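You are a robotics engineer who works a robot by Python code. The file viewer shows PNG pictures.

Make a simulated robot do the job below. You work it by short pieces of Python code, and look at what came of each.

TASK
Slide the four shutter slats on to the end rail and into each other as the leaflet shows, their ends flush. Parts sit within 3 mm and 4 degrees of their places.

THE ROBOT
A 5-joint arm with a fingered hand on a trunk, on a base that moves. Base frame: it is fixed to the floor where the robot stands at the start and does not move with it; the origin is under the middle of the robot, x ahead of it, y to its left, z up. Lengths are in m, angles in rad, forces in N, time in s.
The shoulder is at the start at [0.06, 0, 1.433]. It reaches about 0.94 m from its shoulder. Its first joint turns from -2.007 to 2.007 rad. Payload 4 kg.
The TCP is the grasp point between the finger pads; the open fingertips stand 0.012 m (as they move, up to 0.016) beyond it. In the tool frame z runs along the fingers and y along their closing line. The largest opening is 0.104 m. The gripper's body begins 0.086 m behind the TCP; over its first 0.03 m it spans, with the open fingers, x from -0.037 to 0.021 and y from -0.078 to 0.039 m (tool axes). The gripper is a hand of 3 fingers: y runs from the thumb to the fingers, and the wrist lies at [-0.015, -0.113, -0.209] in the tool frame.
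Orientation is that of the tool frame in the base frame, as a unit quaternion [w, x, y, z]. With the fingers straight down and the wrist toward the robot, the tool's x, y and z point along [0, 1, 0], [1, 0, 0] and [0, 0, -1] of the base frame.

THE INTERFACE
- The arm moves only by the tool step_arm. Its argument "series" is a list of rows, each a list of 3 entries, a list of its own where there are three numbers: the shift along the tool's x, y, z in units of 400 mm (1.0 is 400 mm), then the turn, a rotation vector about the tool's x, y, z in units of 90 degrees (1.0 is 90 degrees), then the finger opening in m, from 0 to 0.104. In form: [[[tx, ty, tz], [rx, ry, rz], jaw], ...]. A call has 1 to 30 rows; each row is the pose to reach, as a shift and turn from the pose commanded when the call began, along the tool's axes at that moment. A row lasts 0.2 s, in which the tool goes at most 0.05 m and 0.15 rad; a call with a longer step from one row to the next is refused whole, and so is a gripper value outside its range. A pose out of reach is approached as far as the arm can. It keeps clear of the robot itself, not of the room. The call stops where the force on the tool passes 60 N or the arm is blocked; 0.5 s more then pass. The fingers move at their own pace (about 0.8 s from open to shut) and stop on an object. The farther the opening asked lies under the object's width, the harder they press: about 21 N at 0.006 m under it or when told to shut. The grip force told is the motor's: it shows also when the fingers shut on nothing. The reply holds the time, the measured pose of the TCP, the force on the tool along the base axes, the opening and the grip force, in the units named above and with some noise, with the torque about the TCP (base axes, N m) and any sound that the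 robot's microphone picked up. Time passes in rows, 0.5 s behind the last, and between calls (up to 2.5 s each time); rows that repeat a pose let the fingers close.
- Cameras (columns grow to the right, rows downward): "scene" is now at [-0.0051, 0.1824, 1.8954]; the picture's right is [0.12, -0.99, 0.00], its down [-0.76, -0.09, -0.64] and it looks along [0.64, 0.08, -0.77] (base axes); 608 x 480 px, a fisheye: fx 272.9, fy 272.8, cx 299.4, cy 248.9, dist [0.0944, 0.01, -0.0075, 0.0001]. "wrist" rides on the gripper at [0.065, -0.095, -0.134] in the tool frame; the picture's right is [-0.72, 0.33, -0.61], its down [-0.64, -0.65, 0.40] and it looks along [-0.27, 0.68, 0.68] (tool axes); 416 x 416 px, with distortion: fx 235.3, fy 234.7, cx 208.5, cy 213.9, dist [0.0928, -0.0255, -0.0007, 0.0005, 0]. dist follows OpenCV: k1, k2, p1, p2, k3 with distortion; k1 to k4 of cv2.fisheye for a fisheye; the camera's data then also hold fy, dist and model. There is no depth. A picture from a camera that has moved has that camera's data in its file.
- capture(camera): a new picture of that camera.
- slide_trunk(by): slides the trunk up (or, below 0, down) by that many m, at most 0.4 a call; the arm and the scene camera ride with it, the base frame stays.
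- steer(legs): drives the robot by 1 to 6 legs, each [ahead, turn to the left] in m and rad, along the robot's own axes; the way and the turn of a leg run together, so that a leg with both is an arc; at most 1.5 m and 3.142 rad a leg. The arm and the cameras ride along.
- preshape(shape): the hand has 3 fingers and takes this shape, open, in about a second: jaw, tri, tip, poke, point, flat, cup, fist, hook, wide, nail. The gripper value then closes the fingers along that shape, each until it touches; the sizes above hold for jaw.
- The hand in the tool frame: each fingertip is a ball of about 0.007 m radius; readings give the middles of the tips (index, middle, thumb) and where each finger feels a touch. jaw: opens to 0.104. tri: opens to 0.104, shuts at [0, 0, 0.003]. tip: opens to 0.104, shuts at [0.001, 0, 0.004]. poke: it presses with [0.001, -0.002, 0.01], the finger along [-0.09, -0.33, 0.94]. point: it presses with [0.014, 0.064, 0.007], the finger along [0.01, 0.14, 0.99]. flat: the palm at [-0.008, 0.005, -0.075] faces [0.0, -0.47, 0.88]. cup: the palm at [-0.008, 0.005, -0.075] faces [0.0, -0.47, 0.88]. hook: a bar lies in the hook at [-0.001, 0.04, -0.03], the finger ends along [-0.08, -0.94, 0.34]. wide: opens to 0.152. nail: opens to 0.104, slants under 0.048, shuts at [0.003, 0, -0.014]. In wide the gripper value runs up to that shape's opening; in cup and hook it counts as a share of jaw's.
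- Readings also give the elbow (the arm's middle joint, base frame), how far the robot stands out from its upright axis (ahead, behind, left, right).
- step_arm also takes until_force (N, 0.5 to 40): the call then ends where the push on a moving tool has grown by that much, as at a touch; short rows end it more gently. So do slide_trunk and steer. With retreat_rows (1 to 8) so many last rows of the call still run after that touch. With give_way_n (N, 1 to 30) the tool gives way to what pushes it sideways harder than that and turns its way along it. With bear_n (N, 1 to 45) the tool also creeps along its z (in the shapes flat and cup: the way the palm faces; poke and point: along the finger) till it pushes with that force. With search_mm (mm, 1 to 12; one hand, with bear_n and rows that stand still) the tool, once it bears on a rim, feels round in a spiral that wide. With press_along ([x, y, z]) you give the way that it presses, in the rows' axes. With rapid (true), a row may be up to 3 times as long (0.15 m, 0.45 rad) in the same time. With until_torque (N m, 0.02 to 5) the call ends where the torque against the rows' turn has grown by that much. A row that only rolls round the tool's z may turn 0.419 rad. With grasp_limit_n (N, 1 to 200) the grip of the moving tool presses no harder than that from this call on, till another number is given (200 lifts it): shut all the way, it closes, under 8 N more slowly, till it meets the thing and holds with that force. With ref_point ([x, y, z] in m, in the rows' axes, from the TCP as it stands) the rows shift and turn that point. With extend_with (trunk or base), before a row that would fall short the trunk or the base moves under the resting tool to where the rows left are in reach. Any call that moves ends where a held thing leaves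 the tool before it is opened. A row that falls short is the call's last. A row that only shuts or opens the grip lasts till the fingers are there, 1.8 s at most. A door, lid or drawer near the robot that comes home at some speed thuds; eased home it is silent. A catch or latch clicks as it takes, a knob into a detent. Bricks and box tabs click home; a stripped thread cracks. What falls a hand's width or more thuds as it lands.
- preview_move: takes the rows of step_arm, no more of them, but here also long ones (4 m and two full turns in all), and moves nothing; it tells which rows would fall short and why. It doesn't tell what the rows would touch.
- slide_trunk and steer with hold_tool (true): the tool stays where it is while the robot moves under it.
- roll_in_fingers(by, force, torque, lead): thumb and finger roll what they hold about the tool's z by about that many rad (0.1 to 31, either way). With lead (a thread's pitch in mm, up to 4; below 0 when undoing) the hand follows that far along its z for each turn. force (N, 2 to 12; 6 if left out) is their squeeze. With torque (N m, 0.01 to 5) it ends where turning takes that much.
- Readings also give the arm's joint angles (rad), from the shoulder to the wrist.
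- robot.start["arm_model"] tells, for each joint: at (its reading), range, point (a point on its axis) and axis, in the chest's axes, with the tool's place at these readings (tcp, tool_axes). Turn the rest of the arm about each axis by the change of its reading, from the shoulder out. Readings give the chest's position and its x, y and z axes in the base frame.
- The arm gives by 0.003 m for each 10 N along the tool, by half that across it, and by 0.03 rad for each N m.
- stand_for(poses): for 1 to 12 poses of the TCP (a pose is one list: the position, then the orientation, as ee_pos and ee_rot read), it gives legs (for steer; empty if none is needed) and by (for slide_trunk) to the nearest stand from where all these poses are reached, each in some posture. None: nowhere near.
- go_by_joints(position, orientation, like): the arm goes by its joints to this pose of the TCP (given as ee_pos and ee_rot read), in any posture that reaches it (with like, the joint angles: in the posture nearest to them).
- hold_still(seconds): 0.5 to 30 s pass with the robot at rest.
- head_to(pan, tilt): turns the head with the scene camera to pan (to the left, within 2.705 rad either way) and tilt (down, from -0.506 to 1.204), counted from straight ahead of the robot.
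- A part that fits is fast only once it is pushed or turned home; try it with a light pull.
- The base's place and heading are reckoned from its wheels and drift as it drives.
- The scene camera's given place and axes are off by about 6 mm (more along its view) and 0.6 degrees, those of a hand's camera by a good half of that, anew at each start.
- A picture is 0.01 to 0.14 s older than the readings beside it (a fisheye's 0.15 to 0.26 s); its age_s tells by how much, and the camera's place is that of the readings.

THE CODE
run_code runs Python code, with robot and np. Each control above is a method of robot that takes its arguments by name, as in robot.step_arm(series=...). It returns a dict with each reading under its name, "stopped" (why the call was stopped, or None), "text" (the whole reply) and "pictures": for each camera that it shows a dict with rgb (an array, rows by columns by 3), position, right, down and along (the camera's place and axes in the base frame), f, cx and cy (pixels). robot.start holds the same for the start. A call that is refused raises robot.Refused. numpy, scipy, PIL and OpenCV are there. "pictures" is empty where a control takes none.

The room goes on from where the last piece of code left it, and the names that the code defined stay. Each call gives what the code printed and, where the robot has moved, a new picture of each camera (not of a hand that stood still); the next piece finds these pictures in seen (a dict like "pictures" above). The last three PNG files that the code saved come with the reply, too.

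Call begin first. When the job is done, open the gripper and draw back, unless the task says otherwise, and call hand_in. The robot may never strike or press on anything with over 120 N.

Request:
begin()

```text
The code runs in /workdir/runs/start0.
time_s: 0.0
ee_pos: [0.3044, -0.1437, 0.9643]
ee_rot: [0.204, 0.856, 0.454, 0.138]
force: [-0.7, -0.2, -0.2]
wrist_torque: [0.02, -0.02, 0.0]
finger_gap: 0.1036
grasp_force: 0.2
shape: jaw
fingertips: [[0.0054, 0.0578, 0.0033], [-0.0107, 0.0587, 0.004], [-0.0001, -0.0595, 0.0014]]
joint angles: [0.564, 1.689, 0.0, 2.285, 0.0, -1.963, 0.049]
elbow: [0.3395, -0.1783, 1.36]
trunk travel left (down, up): [-0.946, 0.044]
robot x, y, heading: [-0.0022, 0.0012, -0.002]
stands out: [0.408, 0.289, 0.326, 0.326]
chest position: [-0.0181, -0.0006, 1.4363]
chest axes: [[0.9999, 0.0, 0.013], [0.0, 1.0, 0.0], [-0.013, 0.0, 0.9999]]
head pan, tilt: [0.12, 0.885]
at 0 s; pictures: scene, wrist
```

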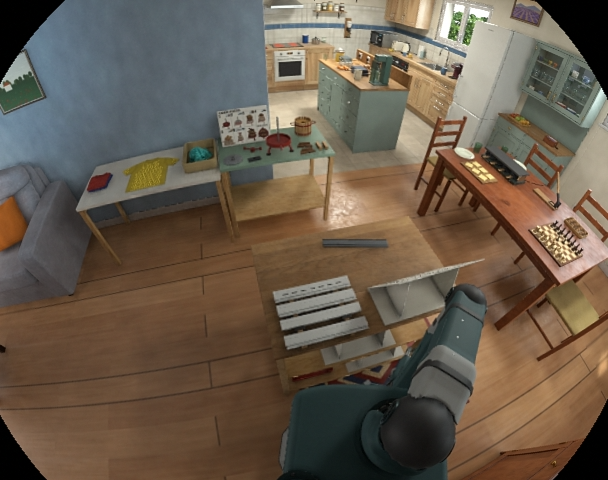

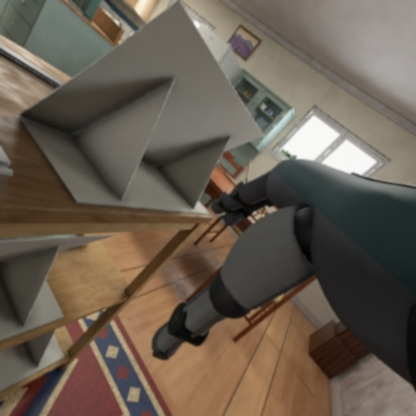

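```python
from PIL import Image
import cv2, json
st=robot.start
for k,v in st.items():
    if k!='pictures': print(k, v)
for c,p in st['pictures'].items():
    print(c,{k:v for k,v in p.items() if k!='rgb'})
im=Image.fromarray(st['pictures']['scene']['rgb'])
im.crop((240,200,500,410)).resize((1300,1050),Image.BICUBIC).save('a.png')
```

```text
stopped None
text time_s: 0.0
ee_pos: [0.3044, -0.1437, 0.9643]
ee_rot: [0.204, 0.856, 0.454, 0.138]
force: [-0.7, -0.2, -0.2]
wrist_torque: [0.02, -0.02, 0.0]
finger_gap: 0.1036
grasp_force: 0.2
shape: jaw
fingertips: [[0.0054, 0.0578, 0.0033], [-0.0107, 0.0587, 0.004], [-0.0001, -0.0595, 0.0014]]
joint angles: [0.564, 1.689, 0.0, 2.285, 0.0, -1.963, 0.049]
elbow: [0.3395, -0.1783, 1.36]
trunk travel left (down, up): [-0.946, 0.044]
robot x, y, heading: [-0.0022, 0.0012, -0.002]
stands out: [0.408, 0.289, 0.326, 0.326]
chest position: [-0.0181, -0.0006, 1.4363]
chest axes: [[0.9999, 0.0, 0.013], [0.0, 1.0, 0.0], [-0.013, 0.0, 0.9999]]
head pan, tilt: [0.12, 0.885]
time_s 0.0
ee_pos [0.3044, -0.1437, 0.9643]
ee_rot [0.204, 0.856, 0.454, 0.138]
force [-0.7, -0.2, -0.2]
wrist_torque [0.02, -0.02, 0.0]
finger_gap 0.1036
grasp_force 0.2
shape jaw
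fingertips [[0.0054, 0.0578, 0.0033], [-0.0107, 0.0587, 0.004], [-0.0001, -0.0595, 0.0014]]
joint angles [0.564, 1.689, 0.0, 2.285, 0.0, -1.963, 0.049]
elbow [0.3395, -0.1783, 1.36]
trunk travel left (down, up) [-0.946, 0.044]
robot x, y, heading [-0.0022, 0.0012, -0.002]
stands out [0.408, 0.289, 0.326, 0.326]
chest position [-0.0181, -0.0006, 1.4363]
chest axes [[0.9999, 0.0, 0.013], [0.0, 1.0, 0.0], [-0.013, 0.0, 0.9999]]
head pan, tilt [0.12, 0.885]
arm_model {'at': [0.56339, 1.68948, 0.0, 2.28446, 0.0, -1.96367, 0.04817], 'range': [[-1.95477, 1.95477], [-0.31416, 2.70526], [0.0, 0.0], [0.03491, 2.56563], [0.0, 0.0], [-2.00713, 2.00713], [-3.00197, 3.00197]], 'point': [[0.0773, 0.0, -0.1033], [0.0786, 0.0, -0.0033], [0.1639, -0.054, -0.0165], [0.3588, -0.1776, -0.0843], [0.3077, -0.1462, -0.1876], [0.1549, -0.051, -0.348], [0.2081, -0.0849, -0.3785]], 'axis': [[-0.013, 0.0, -0.9999], [0.534, 0.8455, -0.0069], [0.0, 0.0, 0.0], [0.534, 0.8455, -0.0069], [0.0, 0.0, 0.0], [0.534, 0.8455, -0.0069], [0.7596, -0.4833, -0.4352]], 'slides': [False, False, False, False, False, False, False], 'tcp': [0.3298, -0.1428, -0.4816], 'tool_axes': [[0.5512, 0.8335, 0.0364], [0.7328, -0.5046, 0.4565], [0.3989, -0.225, -0.889]]}
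scene {'position': array([-0.0051,  0.1824,  1.8954]), 'right': array([ 0.1194, -0.9928,  0.0016]), 'down': array([-0.7602, -0.0924, -0.6431]), 'along': array([ 0.6387,  0.0756, -0.7658]), 'f': 272.9, 'cx': 299.4, 'cy': 248.9, 'fy': 272.8, 'dist': array([ 0.0944,  0.01  , -0.0075,  0.0001]), 'model': 'fisheye', 'age_s': 0.196}
wrist {'position': array([ 0.2155, -0.01  ,  1.0402]), 'right': array([-0.4195, -0.6257,  0.6577]), 'down': array([-0.653 , -0.2953, -0.6974]), 'along': array([ 0.6306, -0.722 , -0.2847]), 'f': 235.3, 'cx': 208.5, 'cy': 213.9, 'fy': 234.7, 'dist': array([ 0.0928, -0.0255, -0.0007,  0.0005,  0.    ]), 'model': 'radial', 'age_s': 0.03}
at 0 s; pictures: a.png
```

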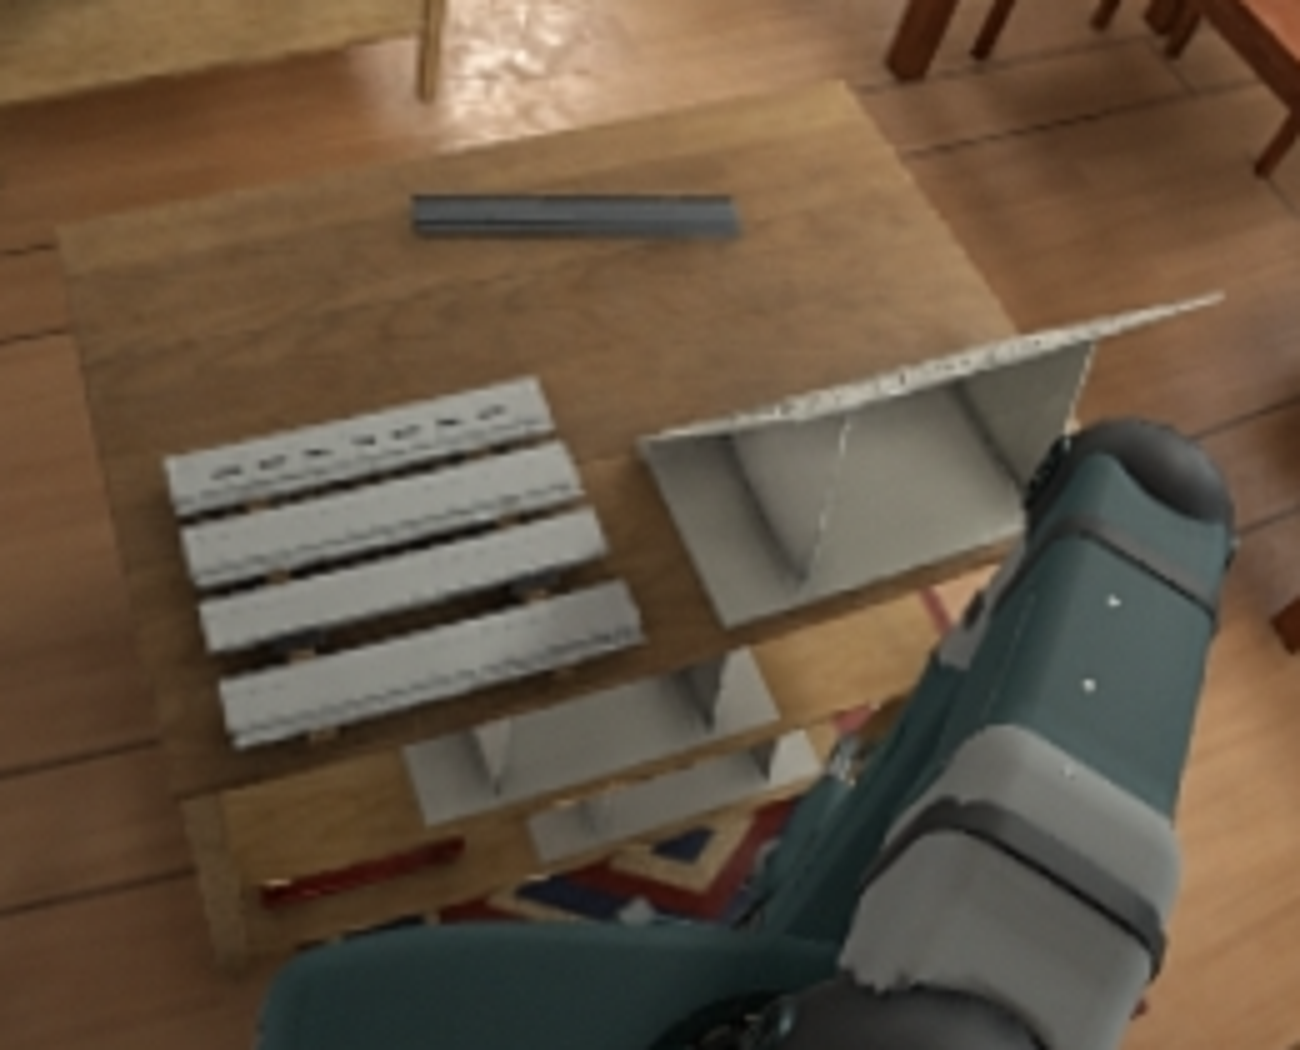

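```python
from scipy.spatial.transform import Rotation as Rot
np.set_printoptions(precision=4,suppress=True,linewidth=150)
def Rcam(p): return np.array([p['right'],p['down'],p['along']]).T
def KK(p): return np.array([[p['f'],0,p['cx']],[0,p.get('fy',p['f']),p['cy']],[0,0,1.]])
def rays(p,uv):
    uv=np.array(uv,float).reshape(-1,1,2)
    if p['model']=='fisheye':
        x=(uv[:,0,0]-p['cx'])/p['f']; y=(uv[:,0,1]-p['cy'])/p['fy']; rd=np.hypot(x,y); th=rd.copy(); k=p['dist']
        for i in range(30):
            f=th*(1+k[0]*th**2+k[1]*th**4+k[2]*th**6+k[3]*th**8)-rd
            df=1+3*k[0]*th**2+5*k[1]*th**4+7*k[2]*th**6+9*k[3]*th**8
            th-=f/df
        s=np.sin(th)/np.maximum(rd,1e-9)
        d=np.stack([x*s,y*s,np.cos(th)],1)
    else:
        n=cv2.undistortPointsIter(uv,KK(p),np.array(p['dist']),None,None,(3,50,1e-9)).reshape(-1,2)
        d=np.c_[n,np.ones(len(n))]; d/=np.linalg.norm(d,axis=1)[:,None]
    return d@Rcam(p).T
def proj(p,X):
    X=np.array(X,float).reshape(-1,3); c=(X-p['position'])@Rcam(p); k=p['dist']
    if p['model']=='fisheye':
        r=np.hypot(c[:,0],c[:,1]); th=np.arctan2(r,c[:,2]); rd=th*(1+k[0]*th**2+k[1]*th**4+k[2]*th**6+k[3]*th**8)
        s=rd/np.maximum(r,1e-9); x=c[:,0]*s; y=c[:,1]*s
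    else:
        z=np.where(c[:,2]>1e-3,c[:,2],np.nan)
        a=c[:,0]/z; b=c[:,1]/z; r2=a*a+b*b; r2=np.where(r2<2.5,r2,np.nan); rad=1+k[0]*r2+k[1]*r2**2+k[4]*r2**3
        x=a*rad+2*k[2]*a*b+k[3]*(r2+2*a*a); y=b*rad+k[2]*(r2+2*b*b)+2*k[3]*a*b
    return np.stack([x*p['f']+p['cx'],y*p['fy']+p['cy']],1)
def onz(p,uv,z):
    d=rays(p,uv); t=(z-p['position'][2])/d[:,2]; return p['position']+d*t[:,None]
def tri(obs):
    A=np.zeros((3,3)); b=np.zeros(3)
    for p,uv in obs:
        d=rays(p,uv)[0]; M=np.eye(3)-np.outer(d,d); A+=M; b+=M@p['position']
    X=np.linalg.solve(A,b); return X,[ (proj(p,X)[0]-np.array(uv)).round(1) for p,uv in obs]
def crop(p,box,s,name):
    im=Image.fromarray(p['rgb']).crop(box); im=im.resize((int(im.width*s),int(im.height*s)),Image.BICUBIC); im.save(name)
def ortho(p,z,xr,yr,res,name=None,grid=None):
    # x up, y left
    xs=np.arange(xr[1],xr[0],-res); ys=np.arange(yr[1],yr[0],-res)
    X,Y=np.meshgrid(xs,ys,indexing='ij'); uv=proj(p,np.stack([X,Y,np.full_like(X,z)],-1)).reshape(X.shape+(2,)).astype(np.float32)
    uv=np.nan_to_num(uv,nan=-10)
    o=cv2.remap(p['rgb'],uv[...,0],uv[...,1],cv2.INTER_CUBIC)
    if grid:
        for x in np.arange(np.ceil(xr[0]/grid)*grid,xr[1],grid):
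            r=int(round((xr[1]-x)/res)); o[r:r+1,::4]=(255,255,0); cv2.putText(o,'%.2f'%x,(2,r-2),0,0.4,(255,255,0),1)
        for y in np.arange(np.ceil(yr[0]/grid)*grid,yr[1],grid):
            c=int(round((yr[1]-y)/res)); o[::4,c:c+1]=(255,255,0); cv2.putText(o,'%.2f'%y,(c+2,12),0,0.4,(255,255,0),1)
    if name: Image.fromarray(o).save(name)
    return o
def cap(c): return robot.capture(camera=c)['pictures'][c]
S0=st['pictures']['scene']; W0=st['pictures']['wrist']
def c2(u,v): return (240+u/5-0.4,200+v/5-0.4)
print(tri([(S0,c2(640,440)),(W0,(22,117))]))
print(tri([(S0,c2(728,627)),(W0,(77,204))]))
ortho(S0,0,(-0.5,4),(-3,3),0.005,'a.png',0.5)
pics=[]
for pan in (1.3,-1.3):
    robot.head_to(pan=pan,tilt=0.8); robot.hold_still(seconds=0.5); pics.append(cap('scene'))
Image.fromarray(np.hstack([p['rgb'] for p in pics])).save('b.png')
r=robot.head_to(pan=0,tilt=0.9)
```

```text
(array([ 0.6814, -0.0572,  0.8425]), [array([ 1.2, -0.1]), array([-4.6, -1.5])])
(array([ 0.4984, -0.1256,  0.8439]), [array([0.4, 0.1]), array([-1.7, -0.5])])
at 7 s; pictures: scene, wrist, a.png, b.png
```

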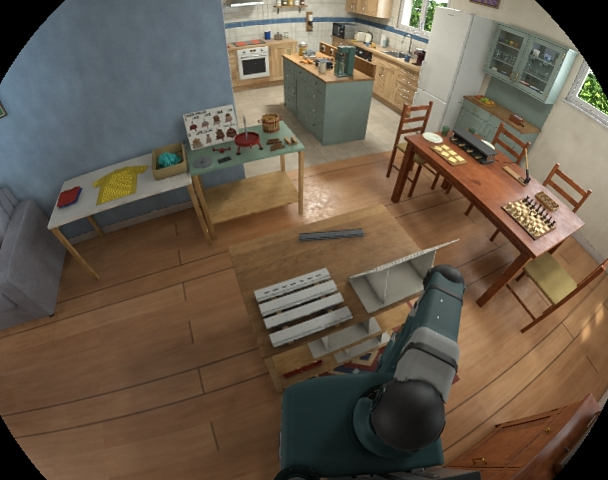

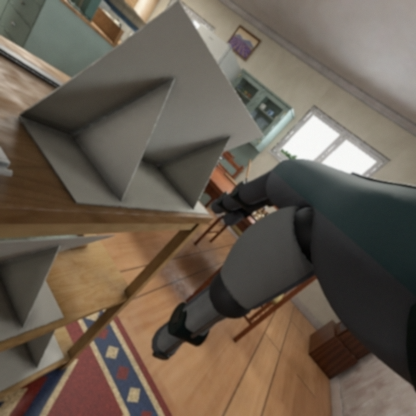

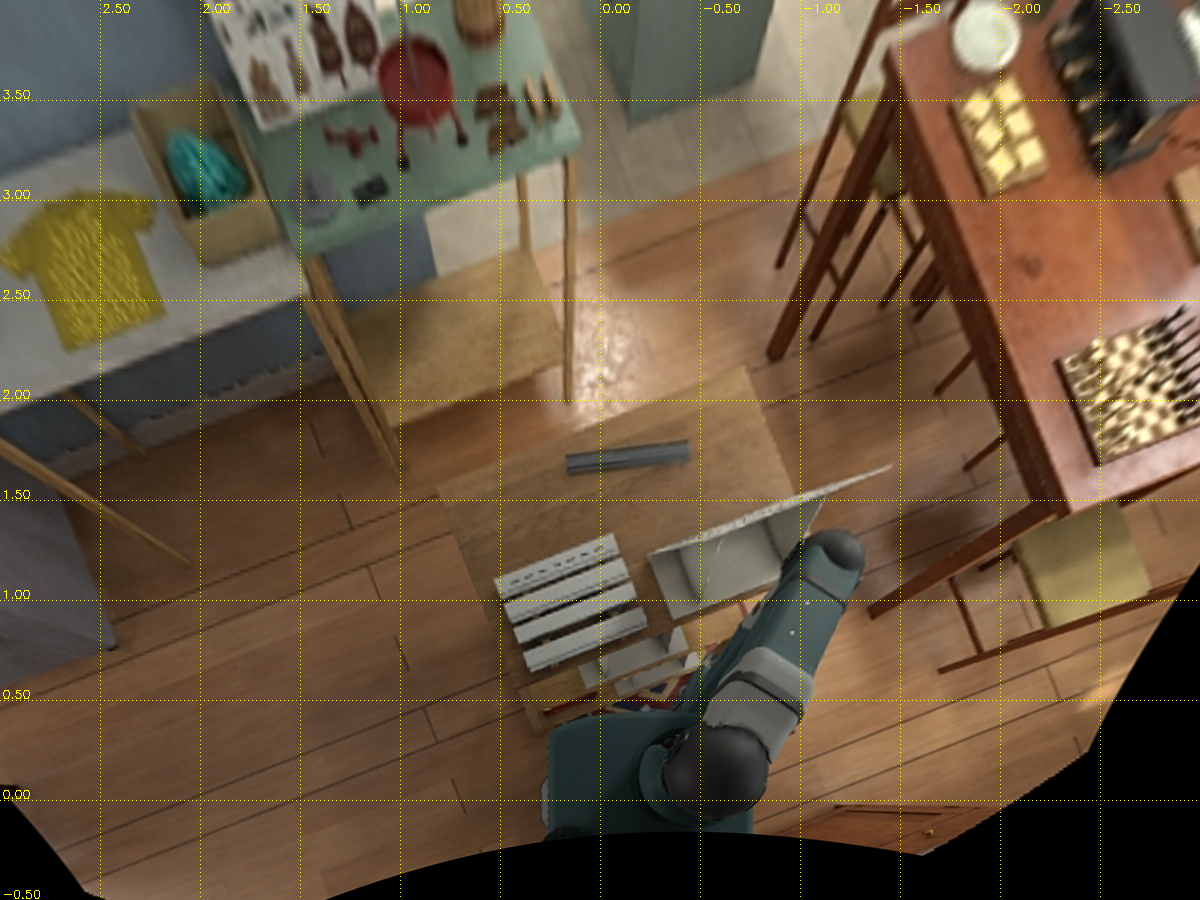

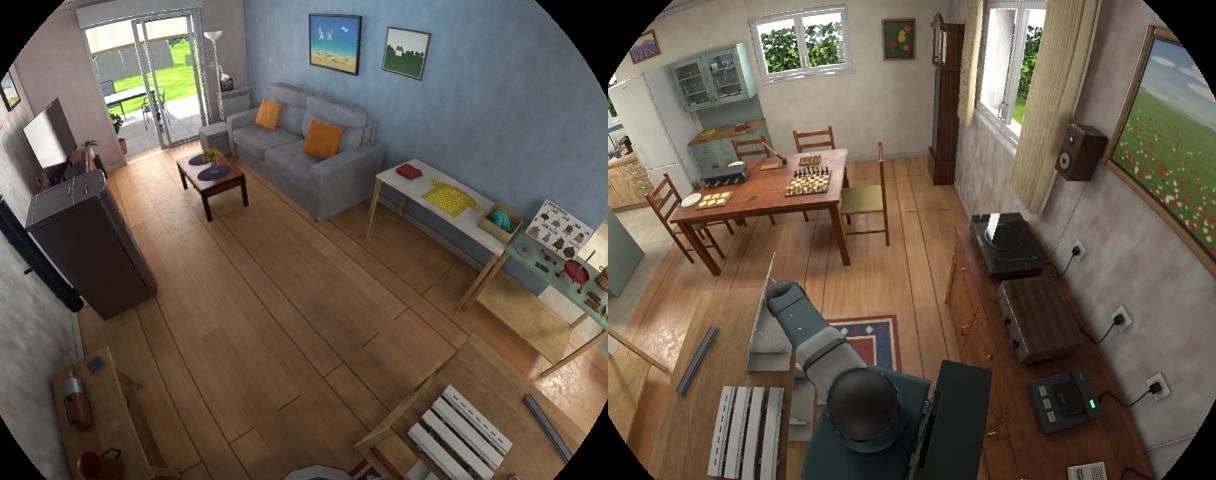

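```python
S1=seen['scene']
ortho(S0,0.84,(0.2,1.4),(-0.7,0.7),0.0012,'a.png',0.1)
o1=ortho(pics[0],0,(-1.5,2.5),(-2.5,2.5),0.005,'b.png',0.5)
o2=ortho(pics[1],0,(-1.5,2.5),(-2.5,2.5),0.005,'c.png',0.5)
```

```text
at 7 s; pictures: a.png, b.png, c.png
```

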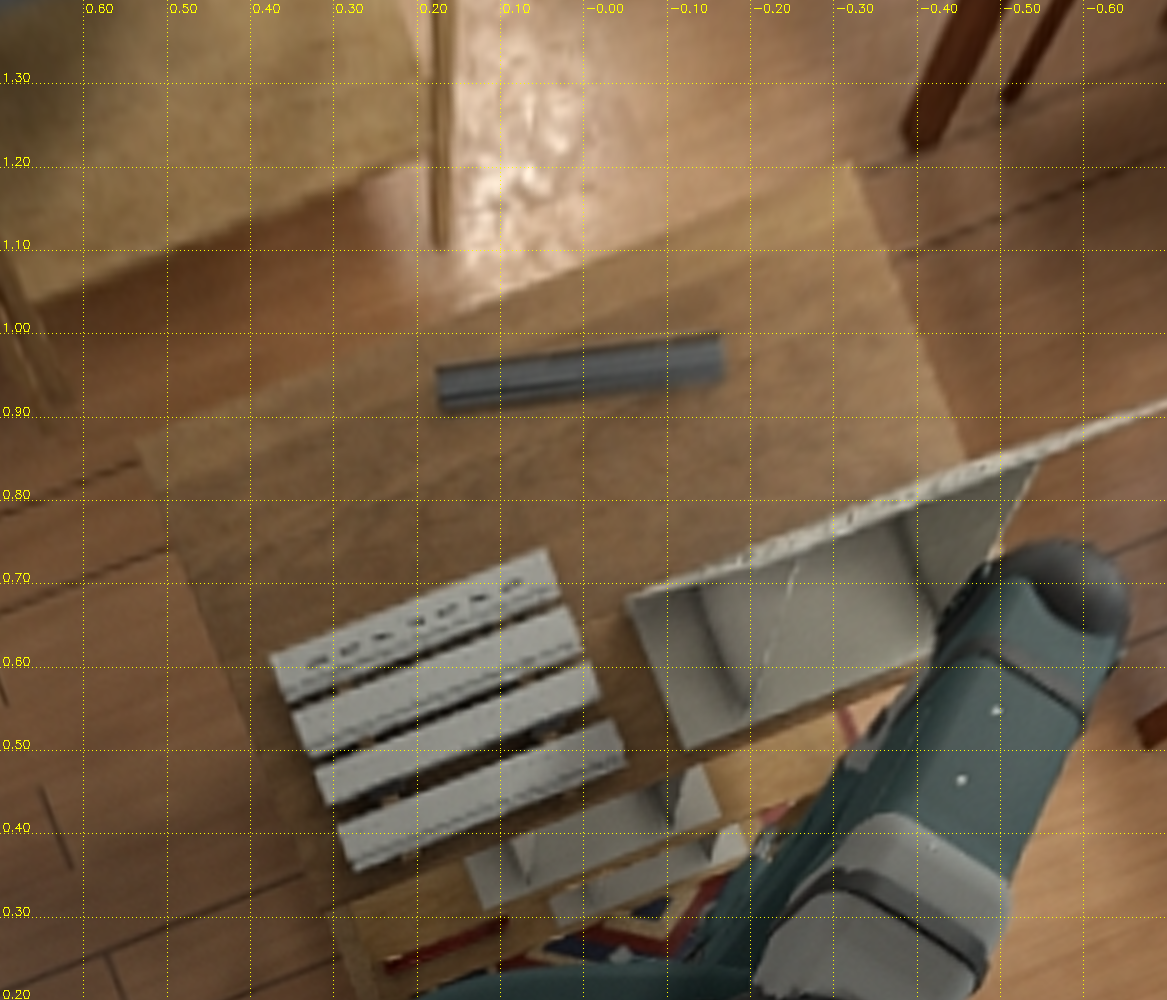

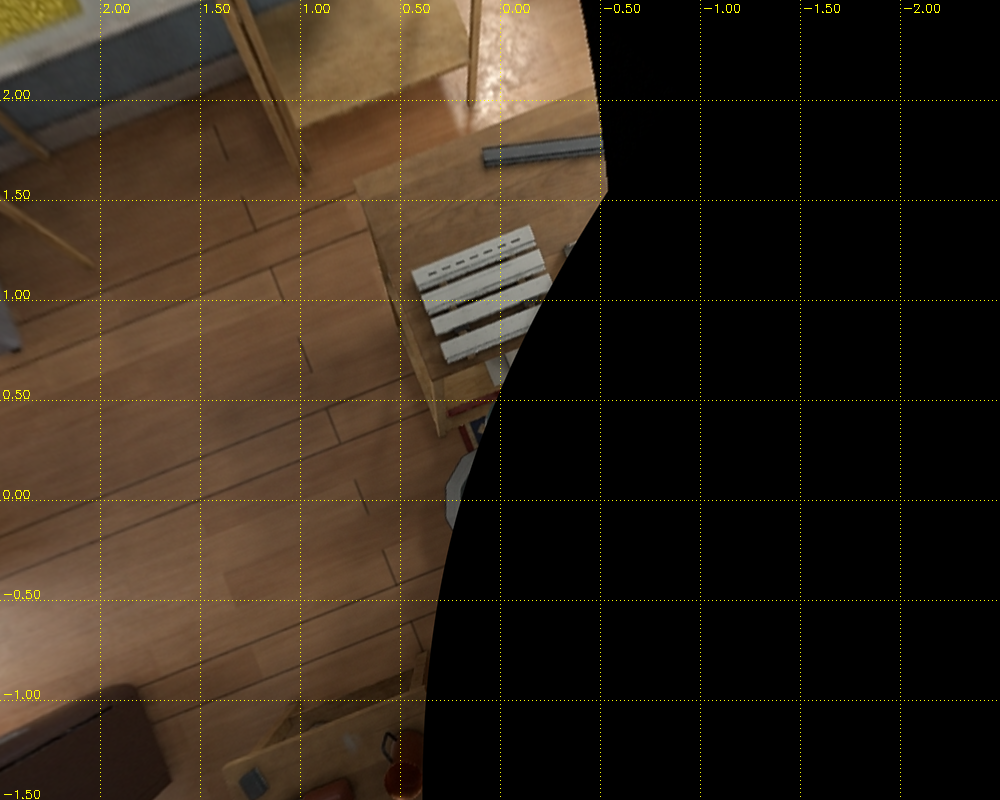

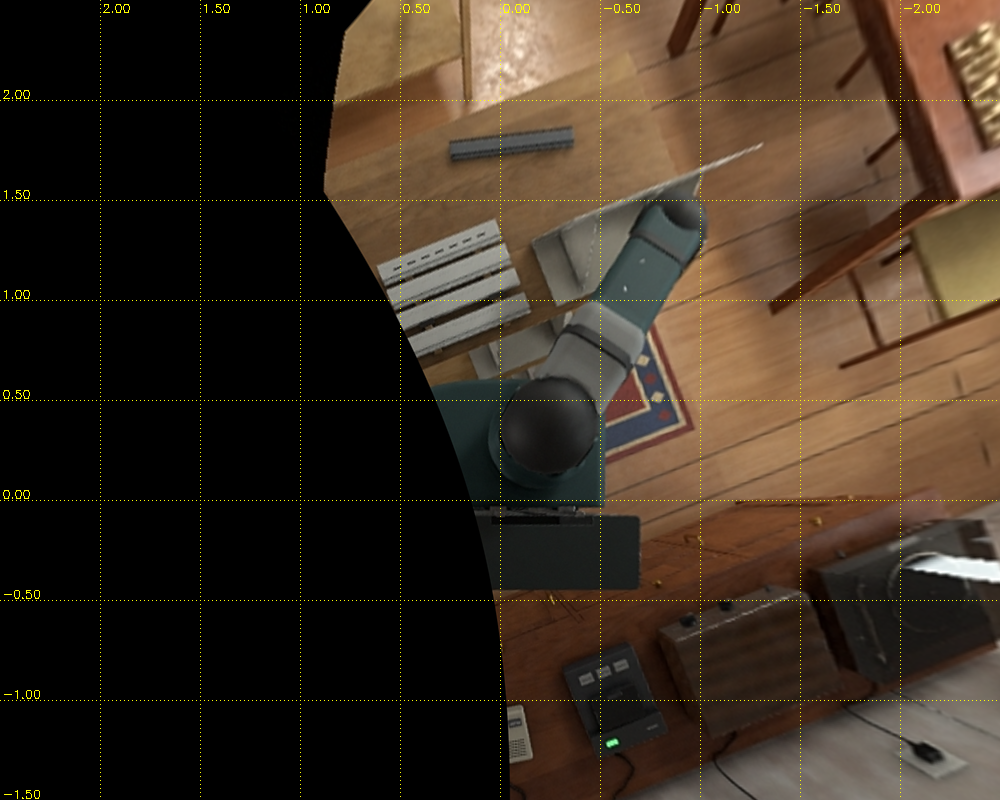

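```python
def show(r,keys=('stopped','ee_pos','ee_rot','force','finger_gap','robot x, y, heading','joint angles')):
    print({k:r.get(k) for k in keys})
r=robot.steer(legs=[[0,1.94],[0.8,0]]); print(r['text'])
r=robot.steer(legs=[[0,-1.571],[0.7,0]]); print(r['text'])
r=robot.head_to(pan=-1.5,tilt=0.9)
```

```text
time_s: 16.5
ee_pos: [-0.2914, 1.0814, 0.9628]
ee_rot: [0.0, 0.102, 0.964, 0.247]
force: [-0.2, -0.2, 0.3]
wrist_torque: [0.0, 0.0, 0.02]
finger_gap: 0.1036
grasp_force: 0.1
shape: jaw
fingertips: [[0.0054, 0.0578, 0.0033], [-0.0107, 0.0587, 0.004], [-0.0001, -0.0595, 0.0014]]
joint angles: [0.562, 1.707, 0.0, 2.302, 0.0, -2.011, 0.054]
elbow: [-0.2673, 1.1242, 1.3502]
trunk travel left (down, up): [-0.946, 0.044]
robot x, y, heading: [-0.3028, 0.7412, 1.955]
stands out: [0.424, 0.286, 0.326, 0.326]
chest position: [-0.3013, 0.7432, 1.4316]
chest axes: [[-0.3769, 0.9262, 0.0004], [-0.9262, -0.3769, -0.0001], [0.0001, -0.0004, 1.0]]
head pan, tilt: [0.002, 0.899]
time_s: 24.3
ee_pos: [0.6929, 0.9616, 0.9628]
ee_rot: [0.177, 0.766, 0.594, 0.171]
force: [0.0, 0.4, 0.2]
wrist_torque: [0.0, -0.03, 0.03]
finger_gap: 0.1036
grasp_force: 0.1
shape: jaw
fingertips: [[0.0054, 0.0578, 0.0033], [-0.0107, 0.0587, 0.004], [-0.0001, -0.0595, 0.0014]]
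joint angles: [0.562, 1.707, 0.0, 2.302, 0.0, -2.011, 0.054]
elbow: [0.7401, 0.9342, 1.3506]
trunk travel left (down, up): [-0.946, 0.044]
robot x, y, heading: [0.3589, 0.9883, 0.346]
stands out: [0.424, 0.286, 0.326, 0.326]
chest position: [0.3555, 0.9852, 1.4327]
chest axes: [[0.9406, 0.3395, 0.0007], [-0.3395, 0.9406, 0.0], [-0.0007, -0.0002, 1.0]]
head pan, tilt: [0.002, 0.899]
at 26 s; pictures: scene, wrist
```

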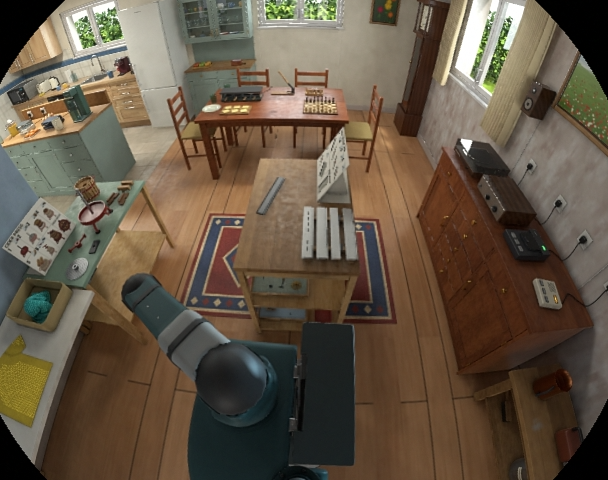

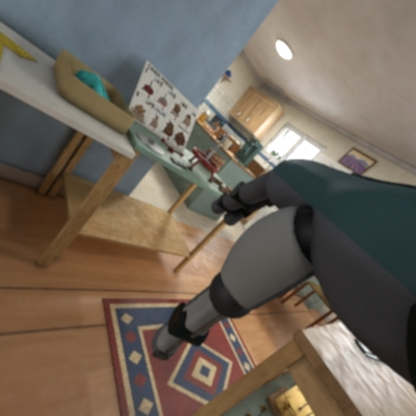

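```python
TH=0.366
def uv2w(u,v,z=0,th=None):
    th=TH if th is None else th
    u=np.asarray(u,float);v=np.asarray(v,float)
    return np.stack([u*np.cos(th)-v*np.sin(th),u*np.sin(th)+v*np.cos(th),np.zeros_like(u)+z],-1)
def w2uv(X,th=None):
    th=TH if th is None else th
    X=np.asarray(X,float); return np.stack([X[...,0]*np.cos(th)+X[...,1]*np.sin(th),-X[...,0]*np.sin(th)+X[...,1]*np.cos(th),X[...,2]],-1)
def orthoT(p,z,xr,yr,res,name=None,grid=None,th=None):
    xs=np.arange(xr[1],xr[0],-res); ys=np.arange(yr[1],yr[0],-res)
    X,Y=np.meshgrid(xs,ys,indexing='ij'); uv=proj(p,uv2w(X,Y,z,th)).reshape(X.shape+(2,)).astype(np.float32)
    uv=np.nan_to_num(uv,nan=-10)
    o=cv2.remap(p['rgb'],uv[...,0],uv[...,1],cv2.INTER_CUBIC)
    if grid:
        for x in np.arange(np.ceil(xr[0]/grid)*grid,xr[1],grid):
            r=int(round((xr[1]-x)/res)); o[r:r+1,::4]=(255,255,0); cv2.putText(o,'%.2f'%x,(2,r-2),0,0.4,(255,255,0),1)
        for y in np.arange(np.ceil(yr[0]/grid)*grid,yr[1],grid):
            c=int(round((yr[1]-y)/res)); o[::4,c:c+1]=(255,255,0); cv2.putText(o,'%.2f'%y,(c+2,12),0,0.4,(255,255,0),1)
    if name: Image.fromarray(o).save(name)
    return o
S2=seen['scene']
orthoT(S2,0.84,(-0.6,2.3),(-1.8,1.3),0.003,'a.png',0.2)
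orthoT(S2,0.0,(-0.6,2.3),(-1.8,1.3),0.003,'b.png',0.2)
crop(S2,(225,115,385,335),5,'c.png')
```

```text
at 26 s; pictures: a.png, b.png, c.png
```

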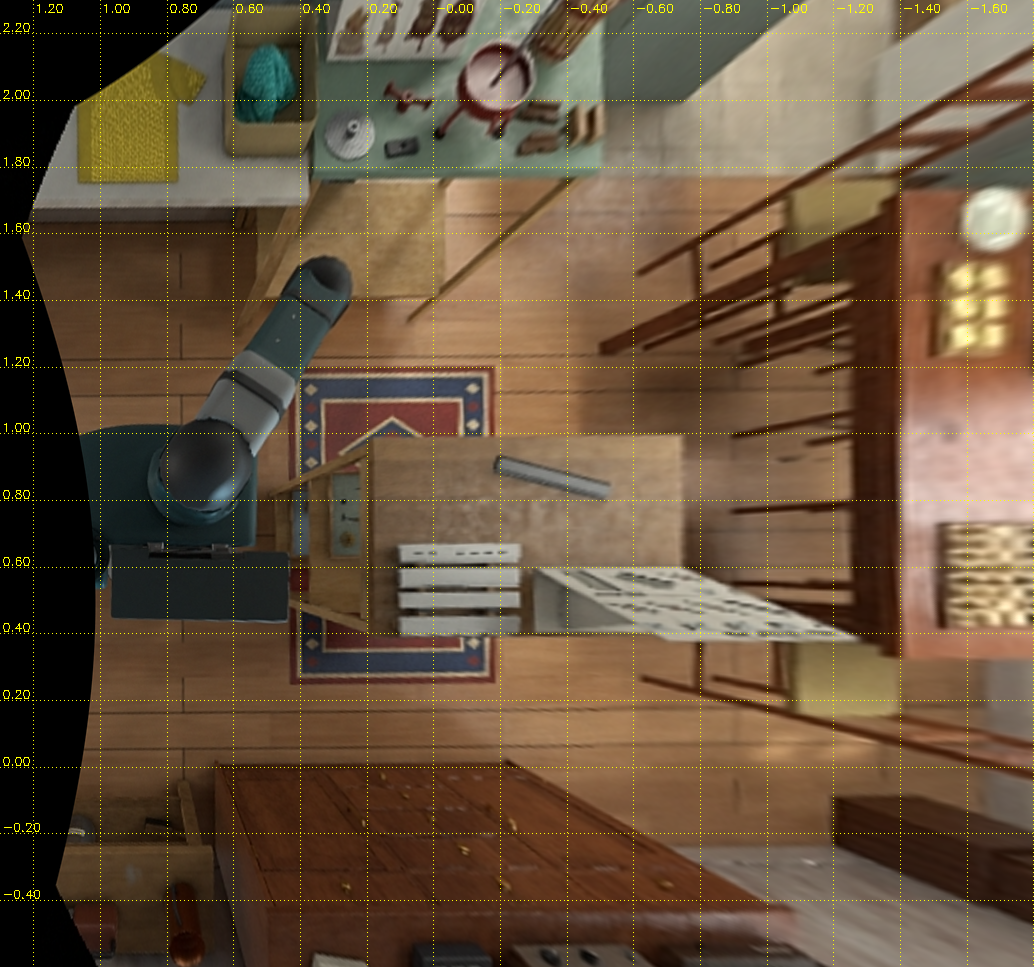

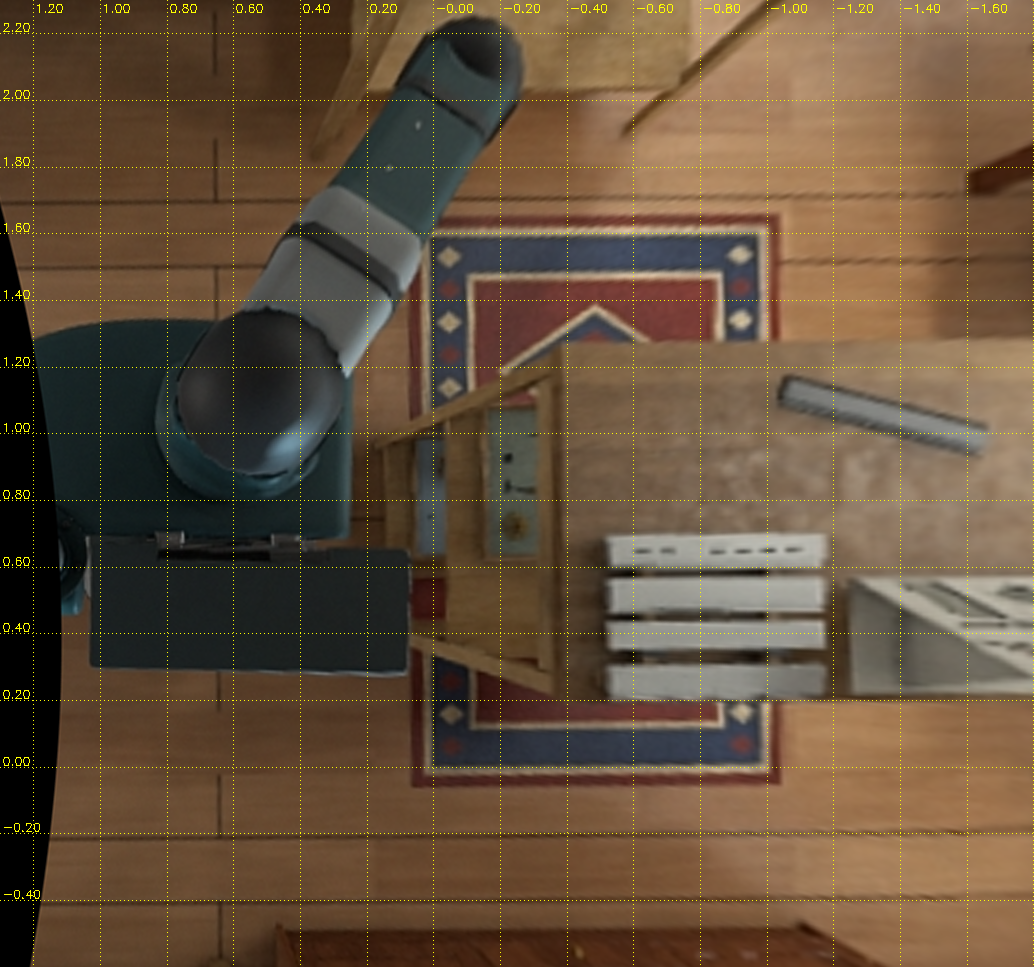

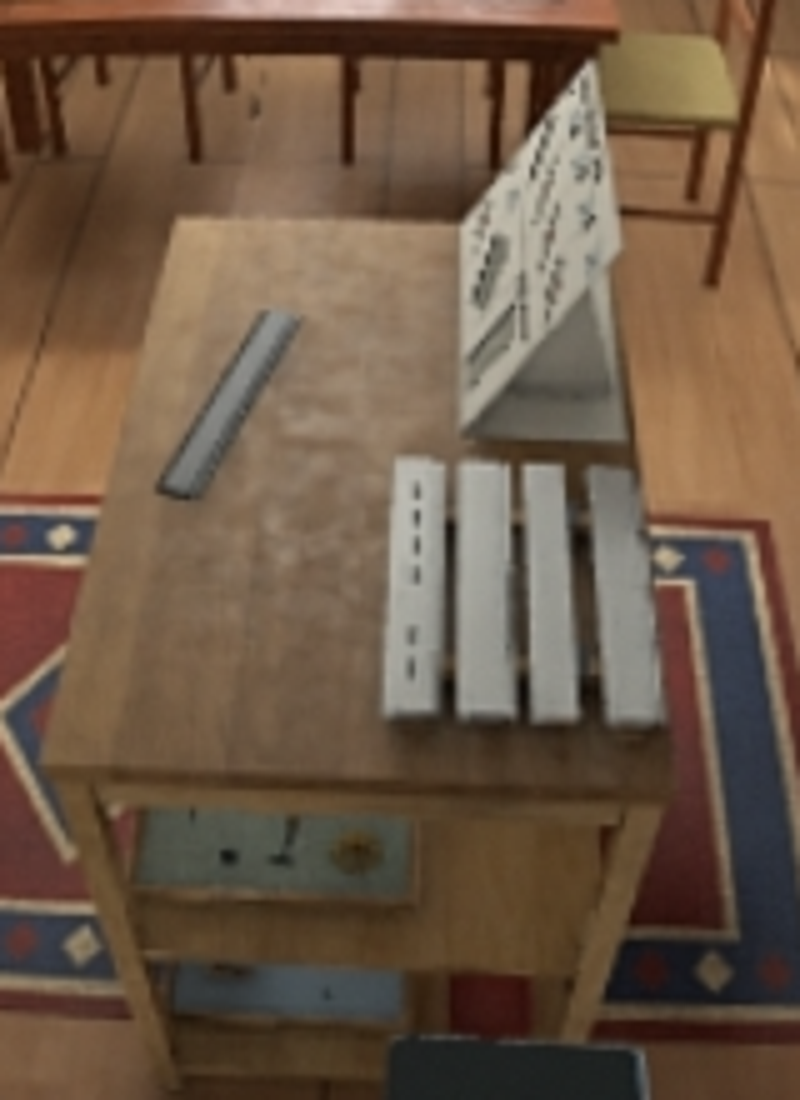

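```python
AM=st['arm_model']; JI=[0,1,3,5,6]
qat=np.array(AM['at'])[JI]; PT=np.array(AM['point'])[JI]; AX=np.array(AM['axis'])[JI]; AX/=np.linalg.norm(AX,axis=1)[:,None]
RNG=np.array(AM['range'])[JI]
tcp0=np.array(AM['tcp']); Rt0=Rot.from_matrix(np.array(AM['tool_axes']).T).as_matrix()
def q2R(q): return Rot.from_quat([q[1],q[2],q[3],q[0]]).as_matrix()
def R2q(R):
    x=Rot.from_matrix(R).as_quat(); return [x[3],x[0],x[1],x[2]]
def fk_chest(q,pts=False):
    R=np.eye(3); t=np.zeros(3); P=[]
    for i in range(5):
        P.append(R@PT[i]+t)
        Ri=Rot.from_rotvec(AX[i]*(q[i]-qat[i])).as_matrix()
        t=t+R@(PT[i]-Ri@PT[i]); R=R@Ri
    if pts: return R@tcp0+t,R@Rt0,P
    return R@tcp0+t,R@Rt0
class St: pass
C=St()
def upd(r):
    C.r=r; C.p=np.array(r['ee_pos']); C.R=q2R(r['ee_rot']); C.q=np.array(r['joint angles'])[JI]
    C.cp=np.array(r['chest position']); C.cR=Rot.from_matrix(np.array(r['chest axes']).T).as_matrix(); C.base=np.array(r['robot x, y, heading']); C.F=np.array(r['force'])
    return r
def fk(q):
    p,R=fk_chest(q); return C.cp+C.cR@p, C.cR@R
r=upd(robot.hold_still(seconds=0.5)); print(r.keys())
p,R=fk(C.q); print(p-C.p, Rot.from_matrix(R.T@C.R).as_rotvec())
for q in ([0,0,0,0,0],[0,1.57,0,0,0],[0,1.57,1.57,0,0],[0,1.57,1.57,-1,0]):
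    print(q,fk_chest(q,True))
```

```text
dict_keys(['stopped', 'text', 'time_s', 'ee_pos', 'ee_rot', 'force', 'mean force', 'wrist_torque', 'finger_gap', 'grasp_force', 'shape', 'fingertips', 'joint angles', 'elbow', 'trunk travel left (down, up)', 'robot x, y, heading', 'stands out', 'chest position', 'chest axes', 'head pan, tilt', 'pictures'])
[ 0.0124  0.0052 -0.0064] [-0.0082  0.0088  0.0042]
[0, 0, 0, 0, 0] (array([0.126 , 0.015 , 0.9256]), array([[ 0.    , -0.7908,  0.612 ],
       [ 1.    , -0.    , -0.0001],
       [ 0.0001,  0.612 ,  0.7908]]), [array([ 0.0773,  0.    , -0.1033]), array([ 0.0786, -0.    , -0.0033]), array([0.1204, 0.    , 0.3356]), array([ 0.0877, -0.    ,  0.6907]), array([ 0.0886, -0.0001,  0.7607])])
[0, 1.57, 0, 0, 0] (array([ 1.0075,  0.0151, -0.0499]), array([[ 0.    ,  0.6114,  0.7913],
       [ 1.    , -0.    , -0.    ],
       [ 0.    ,  0.7913, -0.6114]]), [array([ 0.0773,  0.    , -0.1033]), array([ 0.0786, -0.    , -0.0033]), array([ 0.4176,  0.    , -0.0449]), array([ 0.7726,  0.    , -0.0118]), array([ 0.8426, -0.    , -0.0127])])
[0, 1.57, 1.57, 0, 0] (array([ 0.413 ,  0.0151, -0.6348]), array([[-0.0001,  0.7918, -0.6108],
       [ 1.    ,  0.0001, -0.    ],
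       [-0.    , -0.6108, -0.7918]]), [array([ 0.0773,  0.    , -0.1033]), array([ 0.0786, -0.    , -0.0033]), array([ 0.4176,  0.    , -0.0449]), array([ 0.4509,  0.    , -0.3999]), array([ 0.4501, -0.    , -0.4699])])
[0, 1.57, 1.57, -1, 0] (array([ 0.6281,  0.0151, -0.5587]), array([[-0.    ,  0.9418,  0.3363],
       [ 1.    ,  0.    , -0.    ],
       [-0.    ,  0.3363, -0.9418]]), [array([ 0.0773,  0.    , -0.1033]), array([ 0.0786, -0.    , -0.0033]), array([ 0.4176,  0.    , -0.0449]), array([ 0.4509,  0.    , -0.3999]), array([ 0.5094, -0.    , -0.4384])])
at 27 s; pictures: scene, wrist
```

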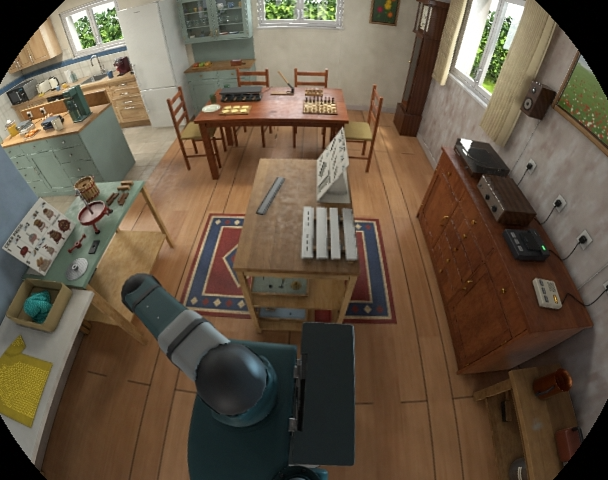

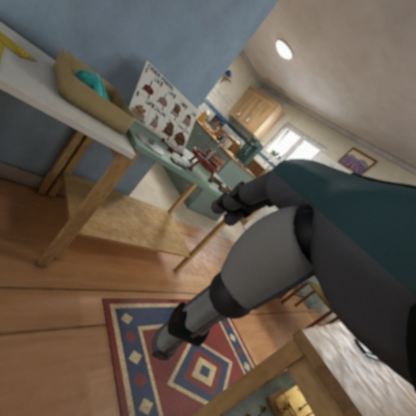

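```python
from scipy.optimize import least_squares
LOG=[]
def logit(): LOG.append((C.q.copy(),C.cp.copy(),C.cR.copy(),C.p.copy(),C.R.copy(),C.base.copy(),np.array(C.r['elbow'])))
C.jaw=0.104
def rows_from(poses,p0,R0,jaw=None):
    out=[]
    for i,(p,R) in enumerate(poses):
        j=C.jaw if jaw is None else (jaw[i] if hasattr(jaw,'__len__') else jaw)
        out.append([[float(x) for x in R0.T@(p-p0)/0.4],[float(x) for x in Rot.from_matrix(R0.T@R).as_rotvec()/(np.pi/2)],float(j)])
    return out
def goq(qt,dp=0.035,dr=0.11,**kw):
    qt=np.array(qt,float)
    for it in range(6):
        q0=C.q.copy(); ss=np.linspace(0,1,201); P=[fk(q0+(qt-q0)*s) for s in ss]
        poses=[]; last=P[0]; idx=[]
        for i in range(1,201):
            nx=P[min(i+1,200)]
            if i==200 or np.linalg.norm(nx[0]-last[0])>dp or Rot.from_matrix(last[1].T@nx[1]).magnitude()>dr or (i>(idx[-1] if idx else 0) and np.abs((qt-q0)*(i-(idx[-1] if idx else 0))/200).max()>0.15):
                poses.append(P[i]); last=P[i]; idx.append(i)
        n=len(poses)
        k=min(n,30)
        while Rot.from_matrix(P[0][1].T@poses[k-1][1]).magnitude()>2.6: k-=1
        r=upd(robot.step_arm(series=rows_from(poses[:k],*P[0]),**kw)); logit()
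        if r['stopped']: print('STOP',r['stopped']); return r
        if k==n: break
    return r
r=goq([0.3,1.2,2.3,-1.5,0.0]); print(r['text'])
p,R=fk(C.q); print(p-C.p, Rot.from_matrix(R.T@C.R).as_rotvec())
```

```text
time_s: 28.5
ee_pos: [0.8514, 1.0426, 1.0463]
ee_rot: [0.168, 0.67, 0.701, 0.177]
force: [0.5, -0.8, 0.6]
wrist_torque: [0.01, 0.04, 0.02]
finger_gap: 0.1038
grasp_force: 0.1
shape: jaw
fingertips: [[0.0054, 0.0578, 0.0033], [-0.0107, 0.0587, 0.004], [-0.0001, -0.0595, 0.0014]]
joint angles: [0.298, 1.197, 0.0, 2.304, 0.0, -1.497, 0.002]
elbow: [0.7408, 1.0219, 1.5198]
joints allow a turn about the tool's z of: [0.0, 0.0]
trunk travel left (down, up): [-0.946, 0.044]
robot x, y, heading: [0.3588, 0.9882, 0.346]
stands out: [0.548, 0.286, 0.326, 0.326]
chest position: [0.3555, 0.9868, 1.4324]
chest axes: [[0.9408, 0.339, 0.0], [-0.339, 0.9408, -0.0001], [-0.0001, 0.0, 1.0]]
head pan, tilt: [-1.497, 0.899]
[ 0.0109  0.0052 -0.0094] [-0.0135  0.0026  0.003 ]
at 28 s; pictures: scene, wrist
```

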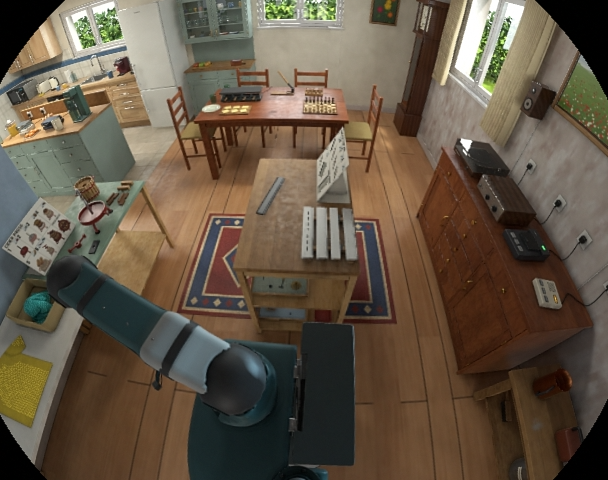

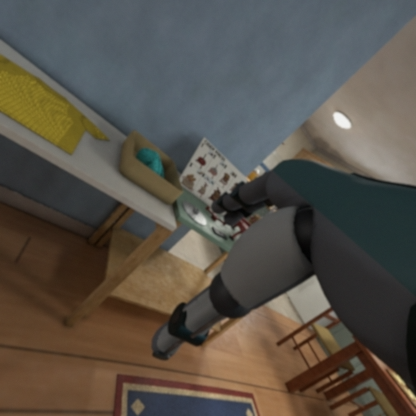

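```python
def buv():
    b=C.base; x=w2uv([b[0],b[1],0]); return np.array([x[0],x[1],(b[2]-TH+np.pi)%(2*np.pi)-np.pi])
def steer(legs,**kw):
    r=upd(robot.steer(legs=[[float(a),float(b)] for a,b in legs],**kw)); print('steer',r['stopped'],buv()); return r
goq([-1.2,1.2,2.3,-1.5,0.0])
steer([[0.69,0]])
steer([[0,np.pi/2-buv()[2]]])
upd(robot.head_to(pan=2.6,tilt=0.9)); robot.hold_still(seconds=0.5)
S3=cap('scene')
orthoT(S3,0.84,(0.2,2.3),(-1.3,1.3),0.003,'a.png',0.2)
orthoT(S3,0.0,(0.2,2.3),(-1.3,1.3),0.003,'b.png',0.2)
```

```text
steer None [ 1.3649  0.7797 -0.024 ]
steer None [1.3666 0.7776 1.566 ]
at 45 s; pictures: scene, wrist, a.png, b.png
```

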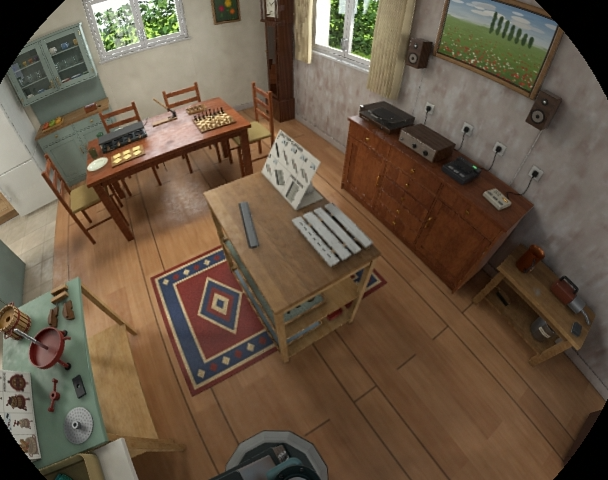

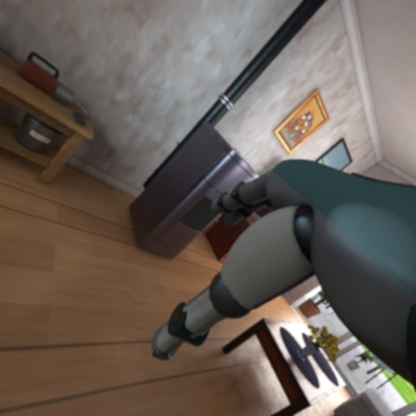

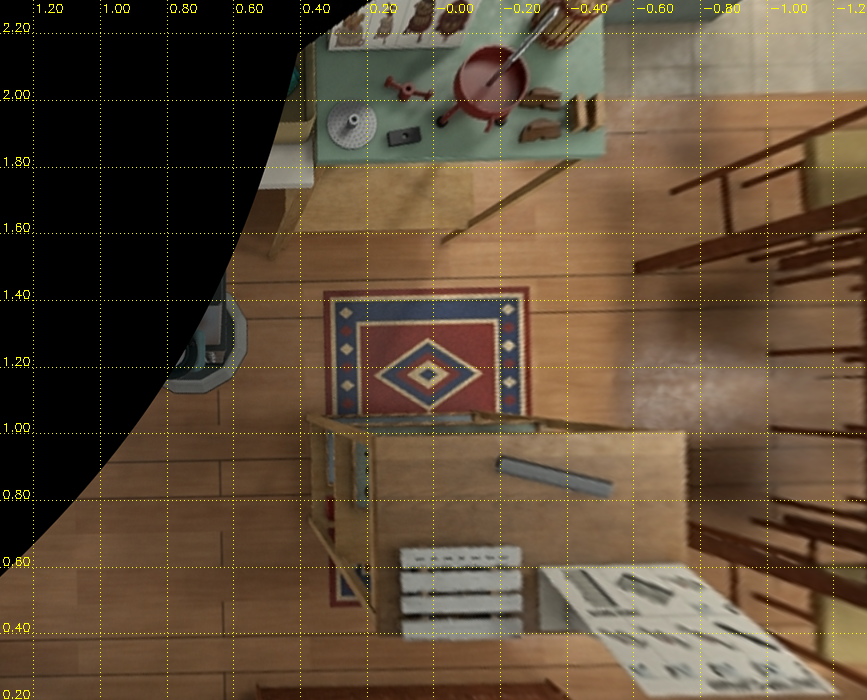

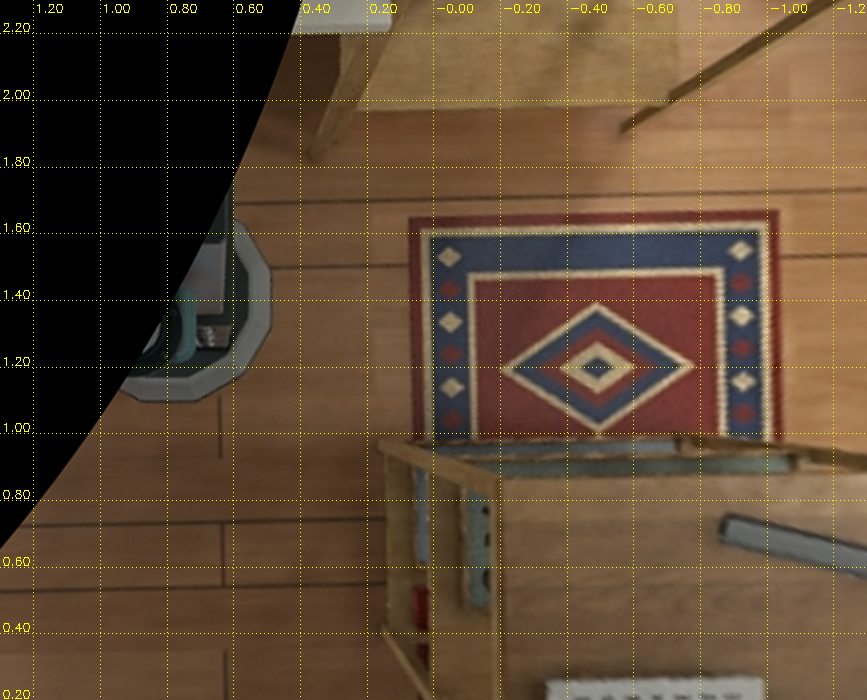

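```python
steer([[0,0.05],[-0.55,0]])
steer([[0,np.pi/2+0.015-buv()[2]],[-0.6,0]])
upd(robot.head_to(pan=1.6,tilt=0.8)); robot.hold_still(seconds=0.5)
S4=cap('scene')
orthoT(S4,0.84,(0.2,1.3),(-0.9,0.4),0.0012,'a.png',0.1)
```

```text
steer None [1.4013 0.2405 1.62  ]
steer None [ 1.407 -0.348  1.59 ]
at 55 s; pictures: scene, wrist, a.png
```

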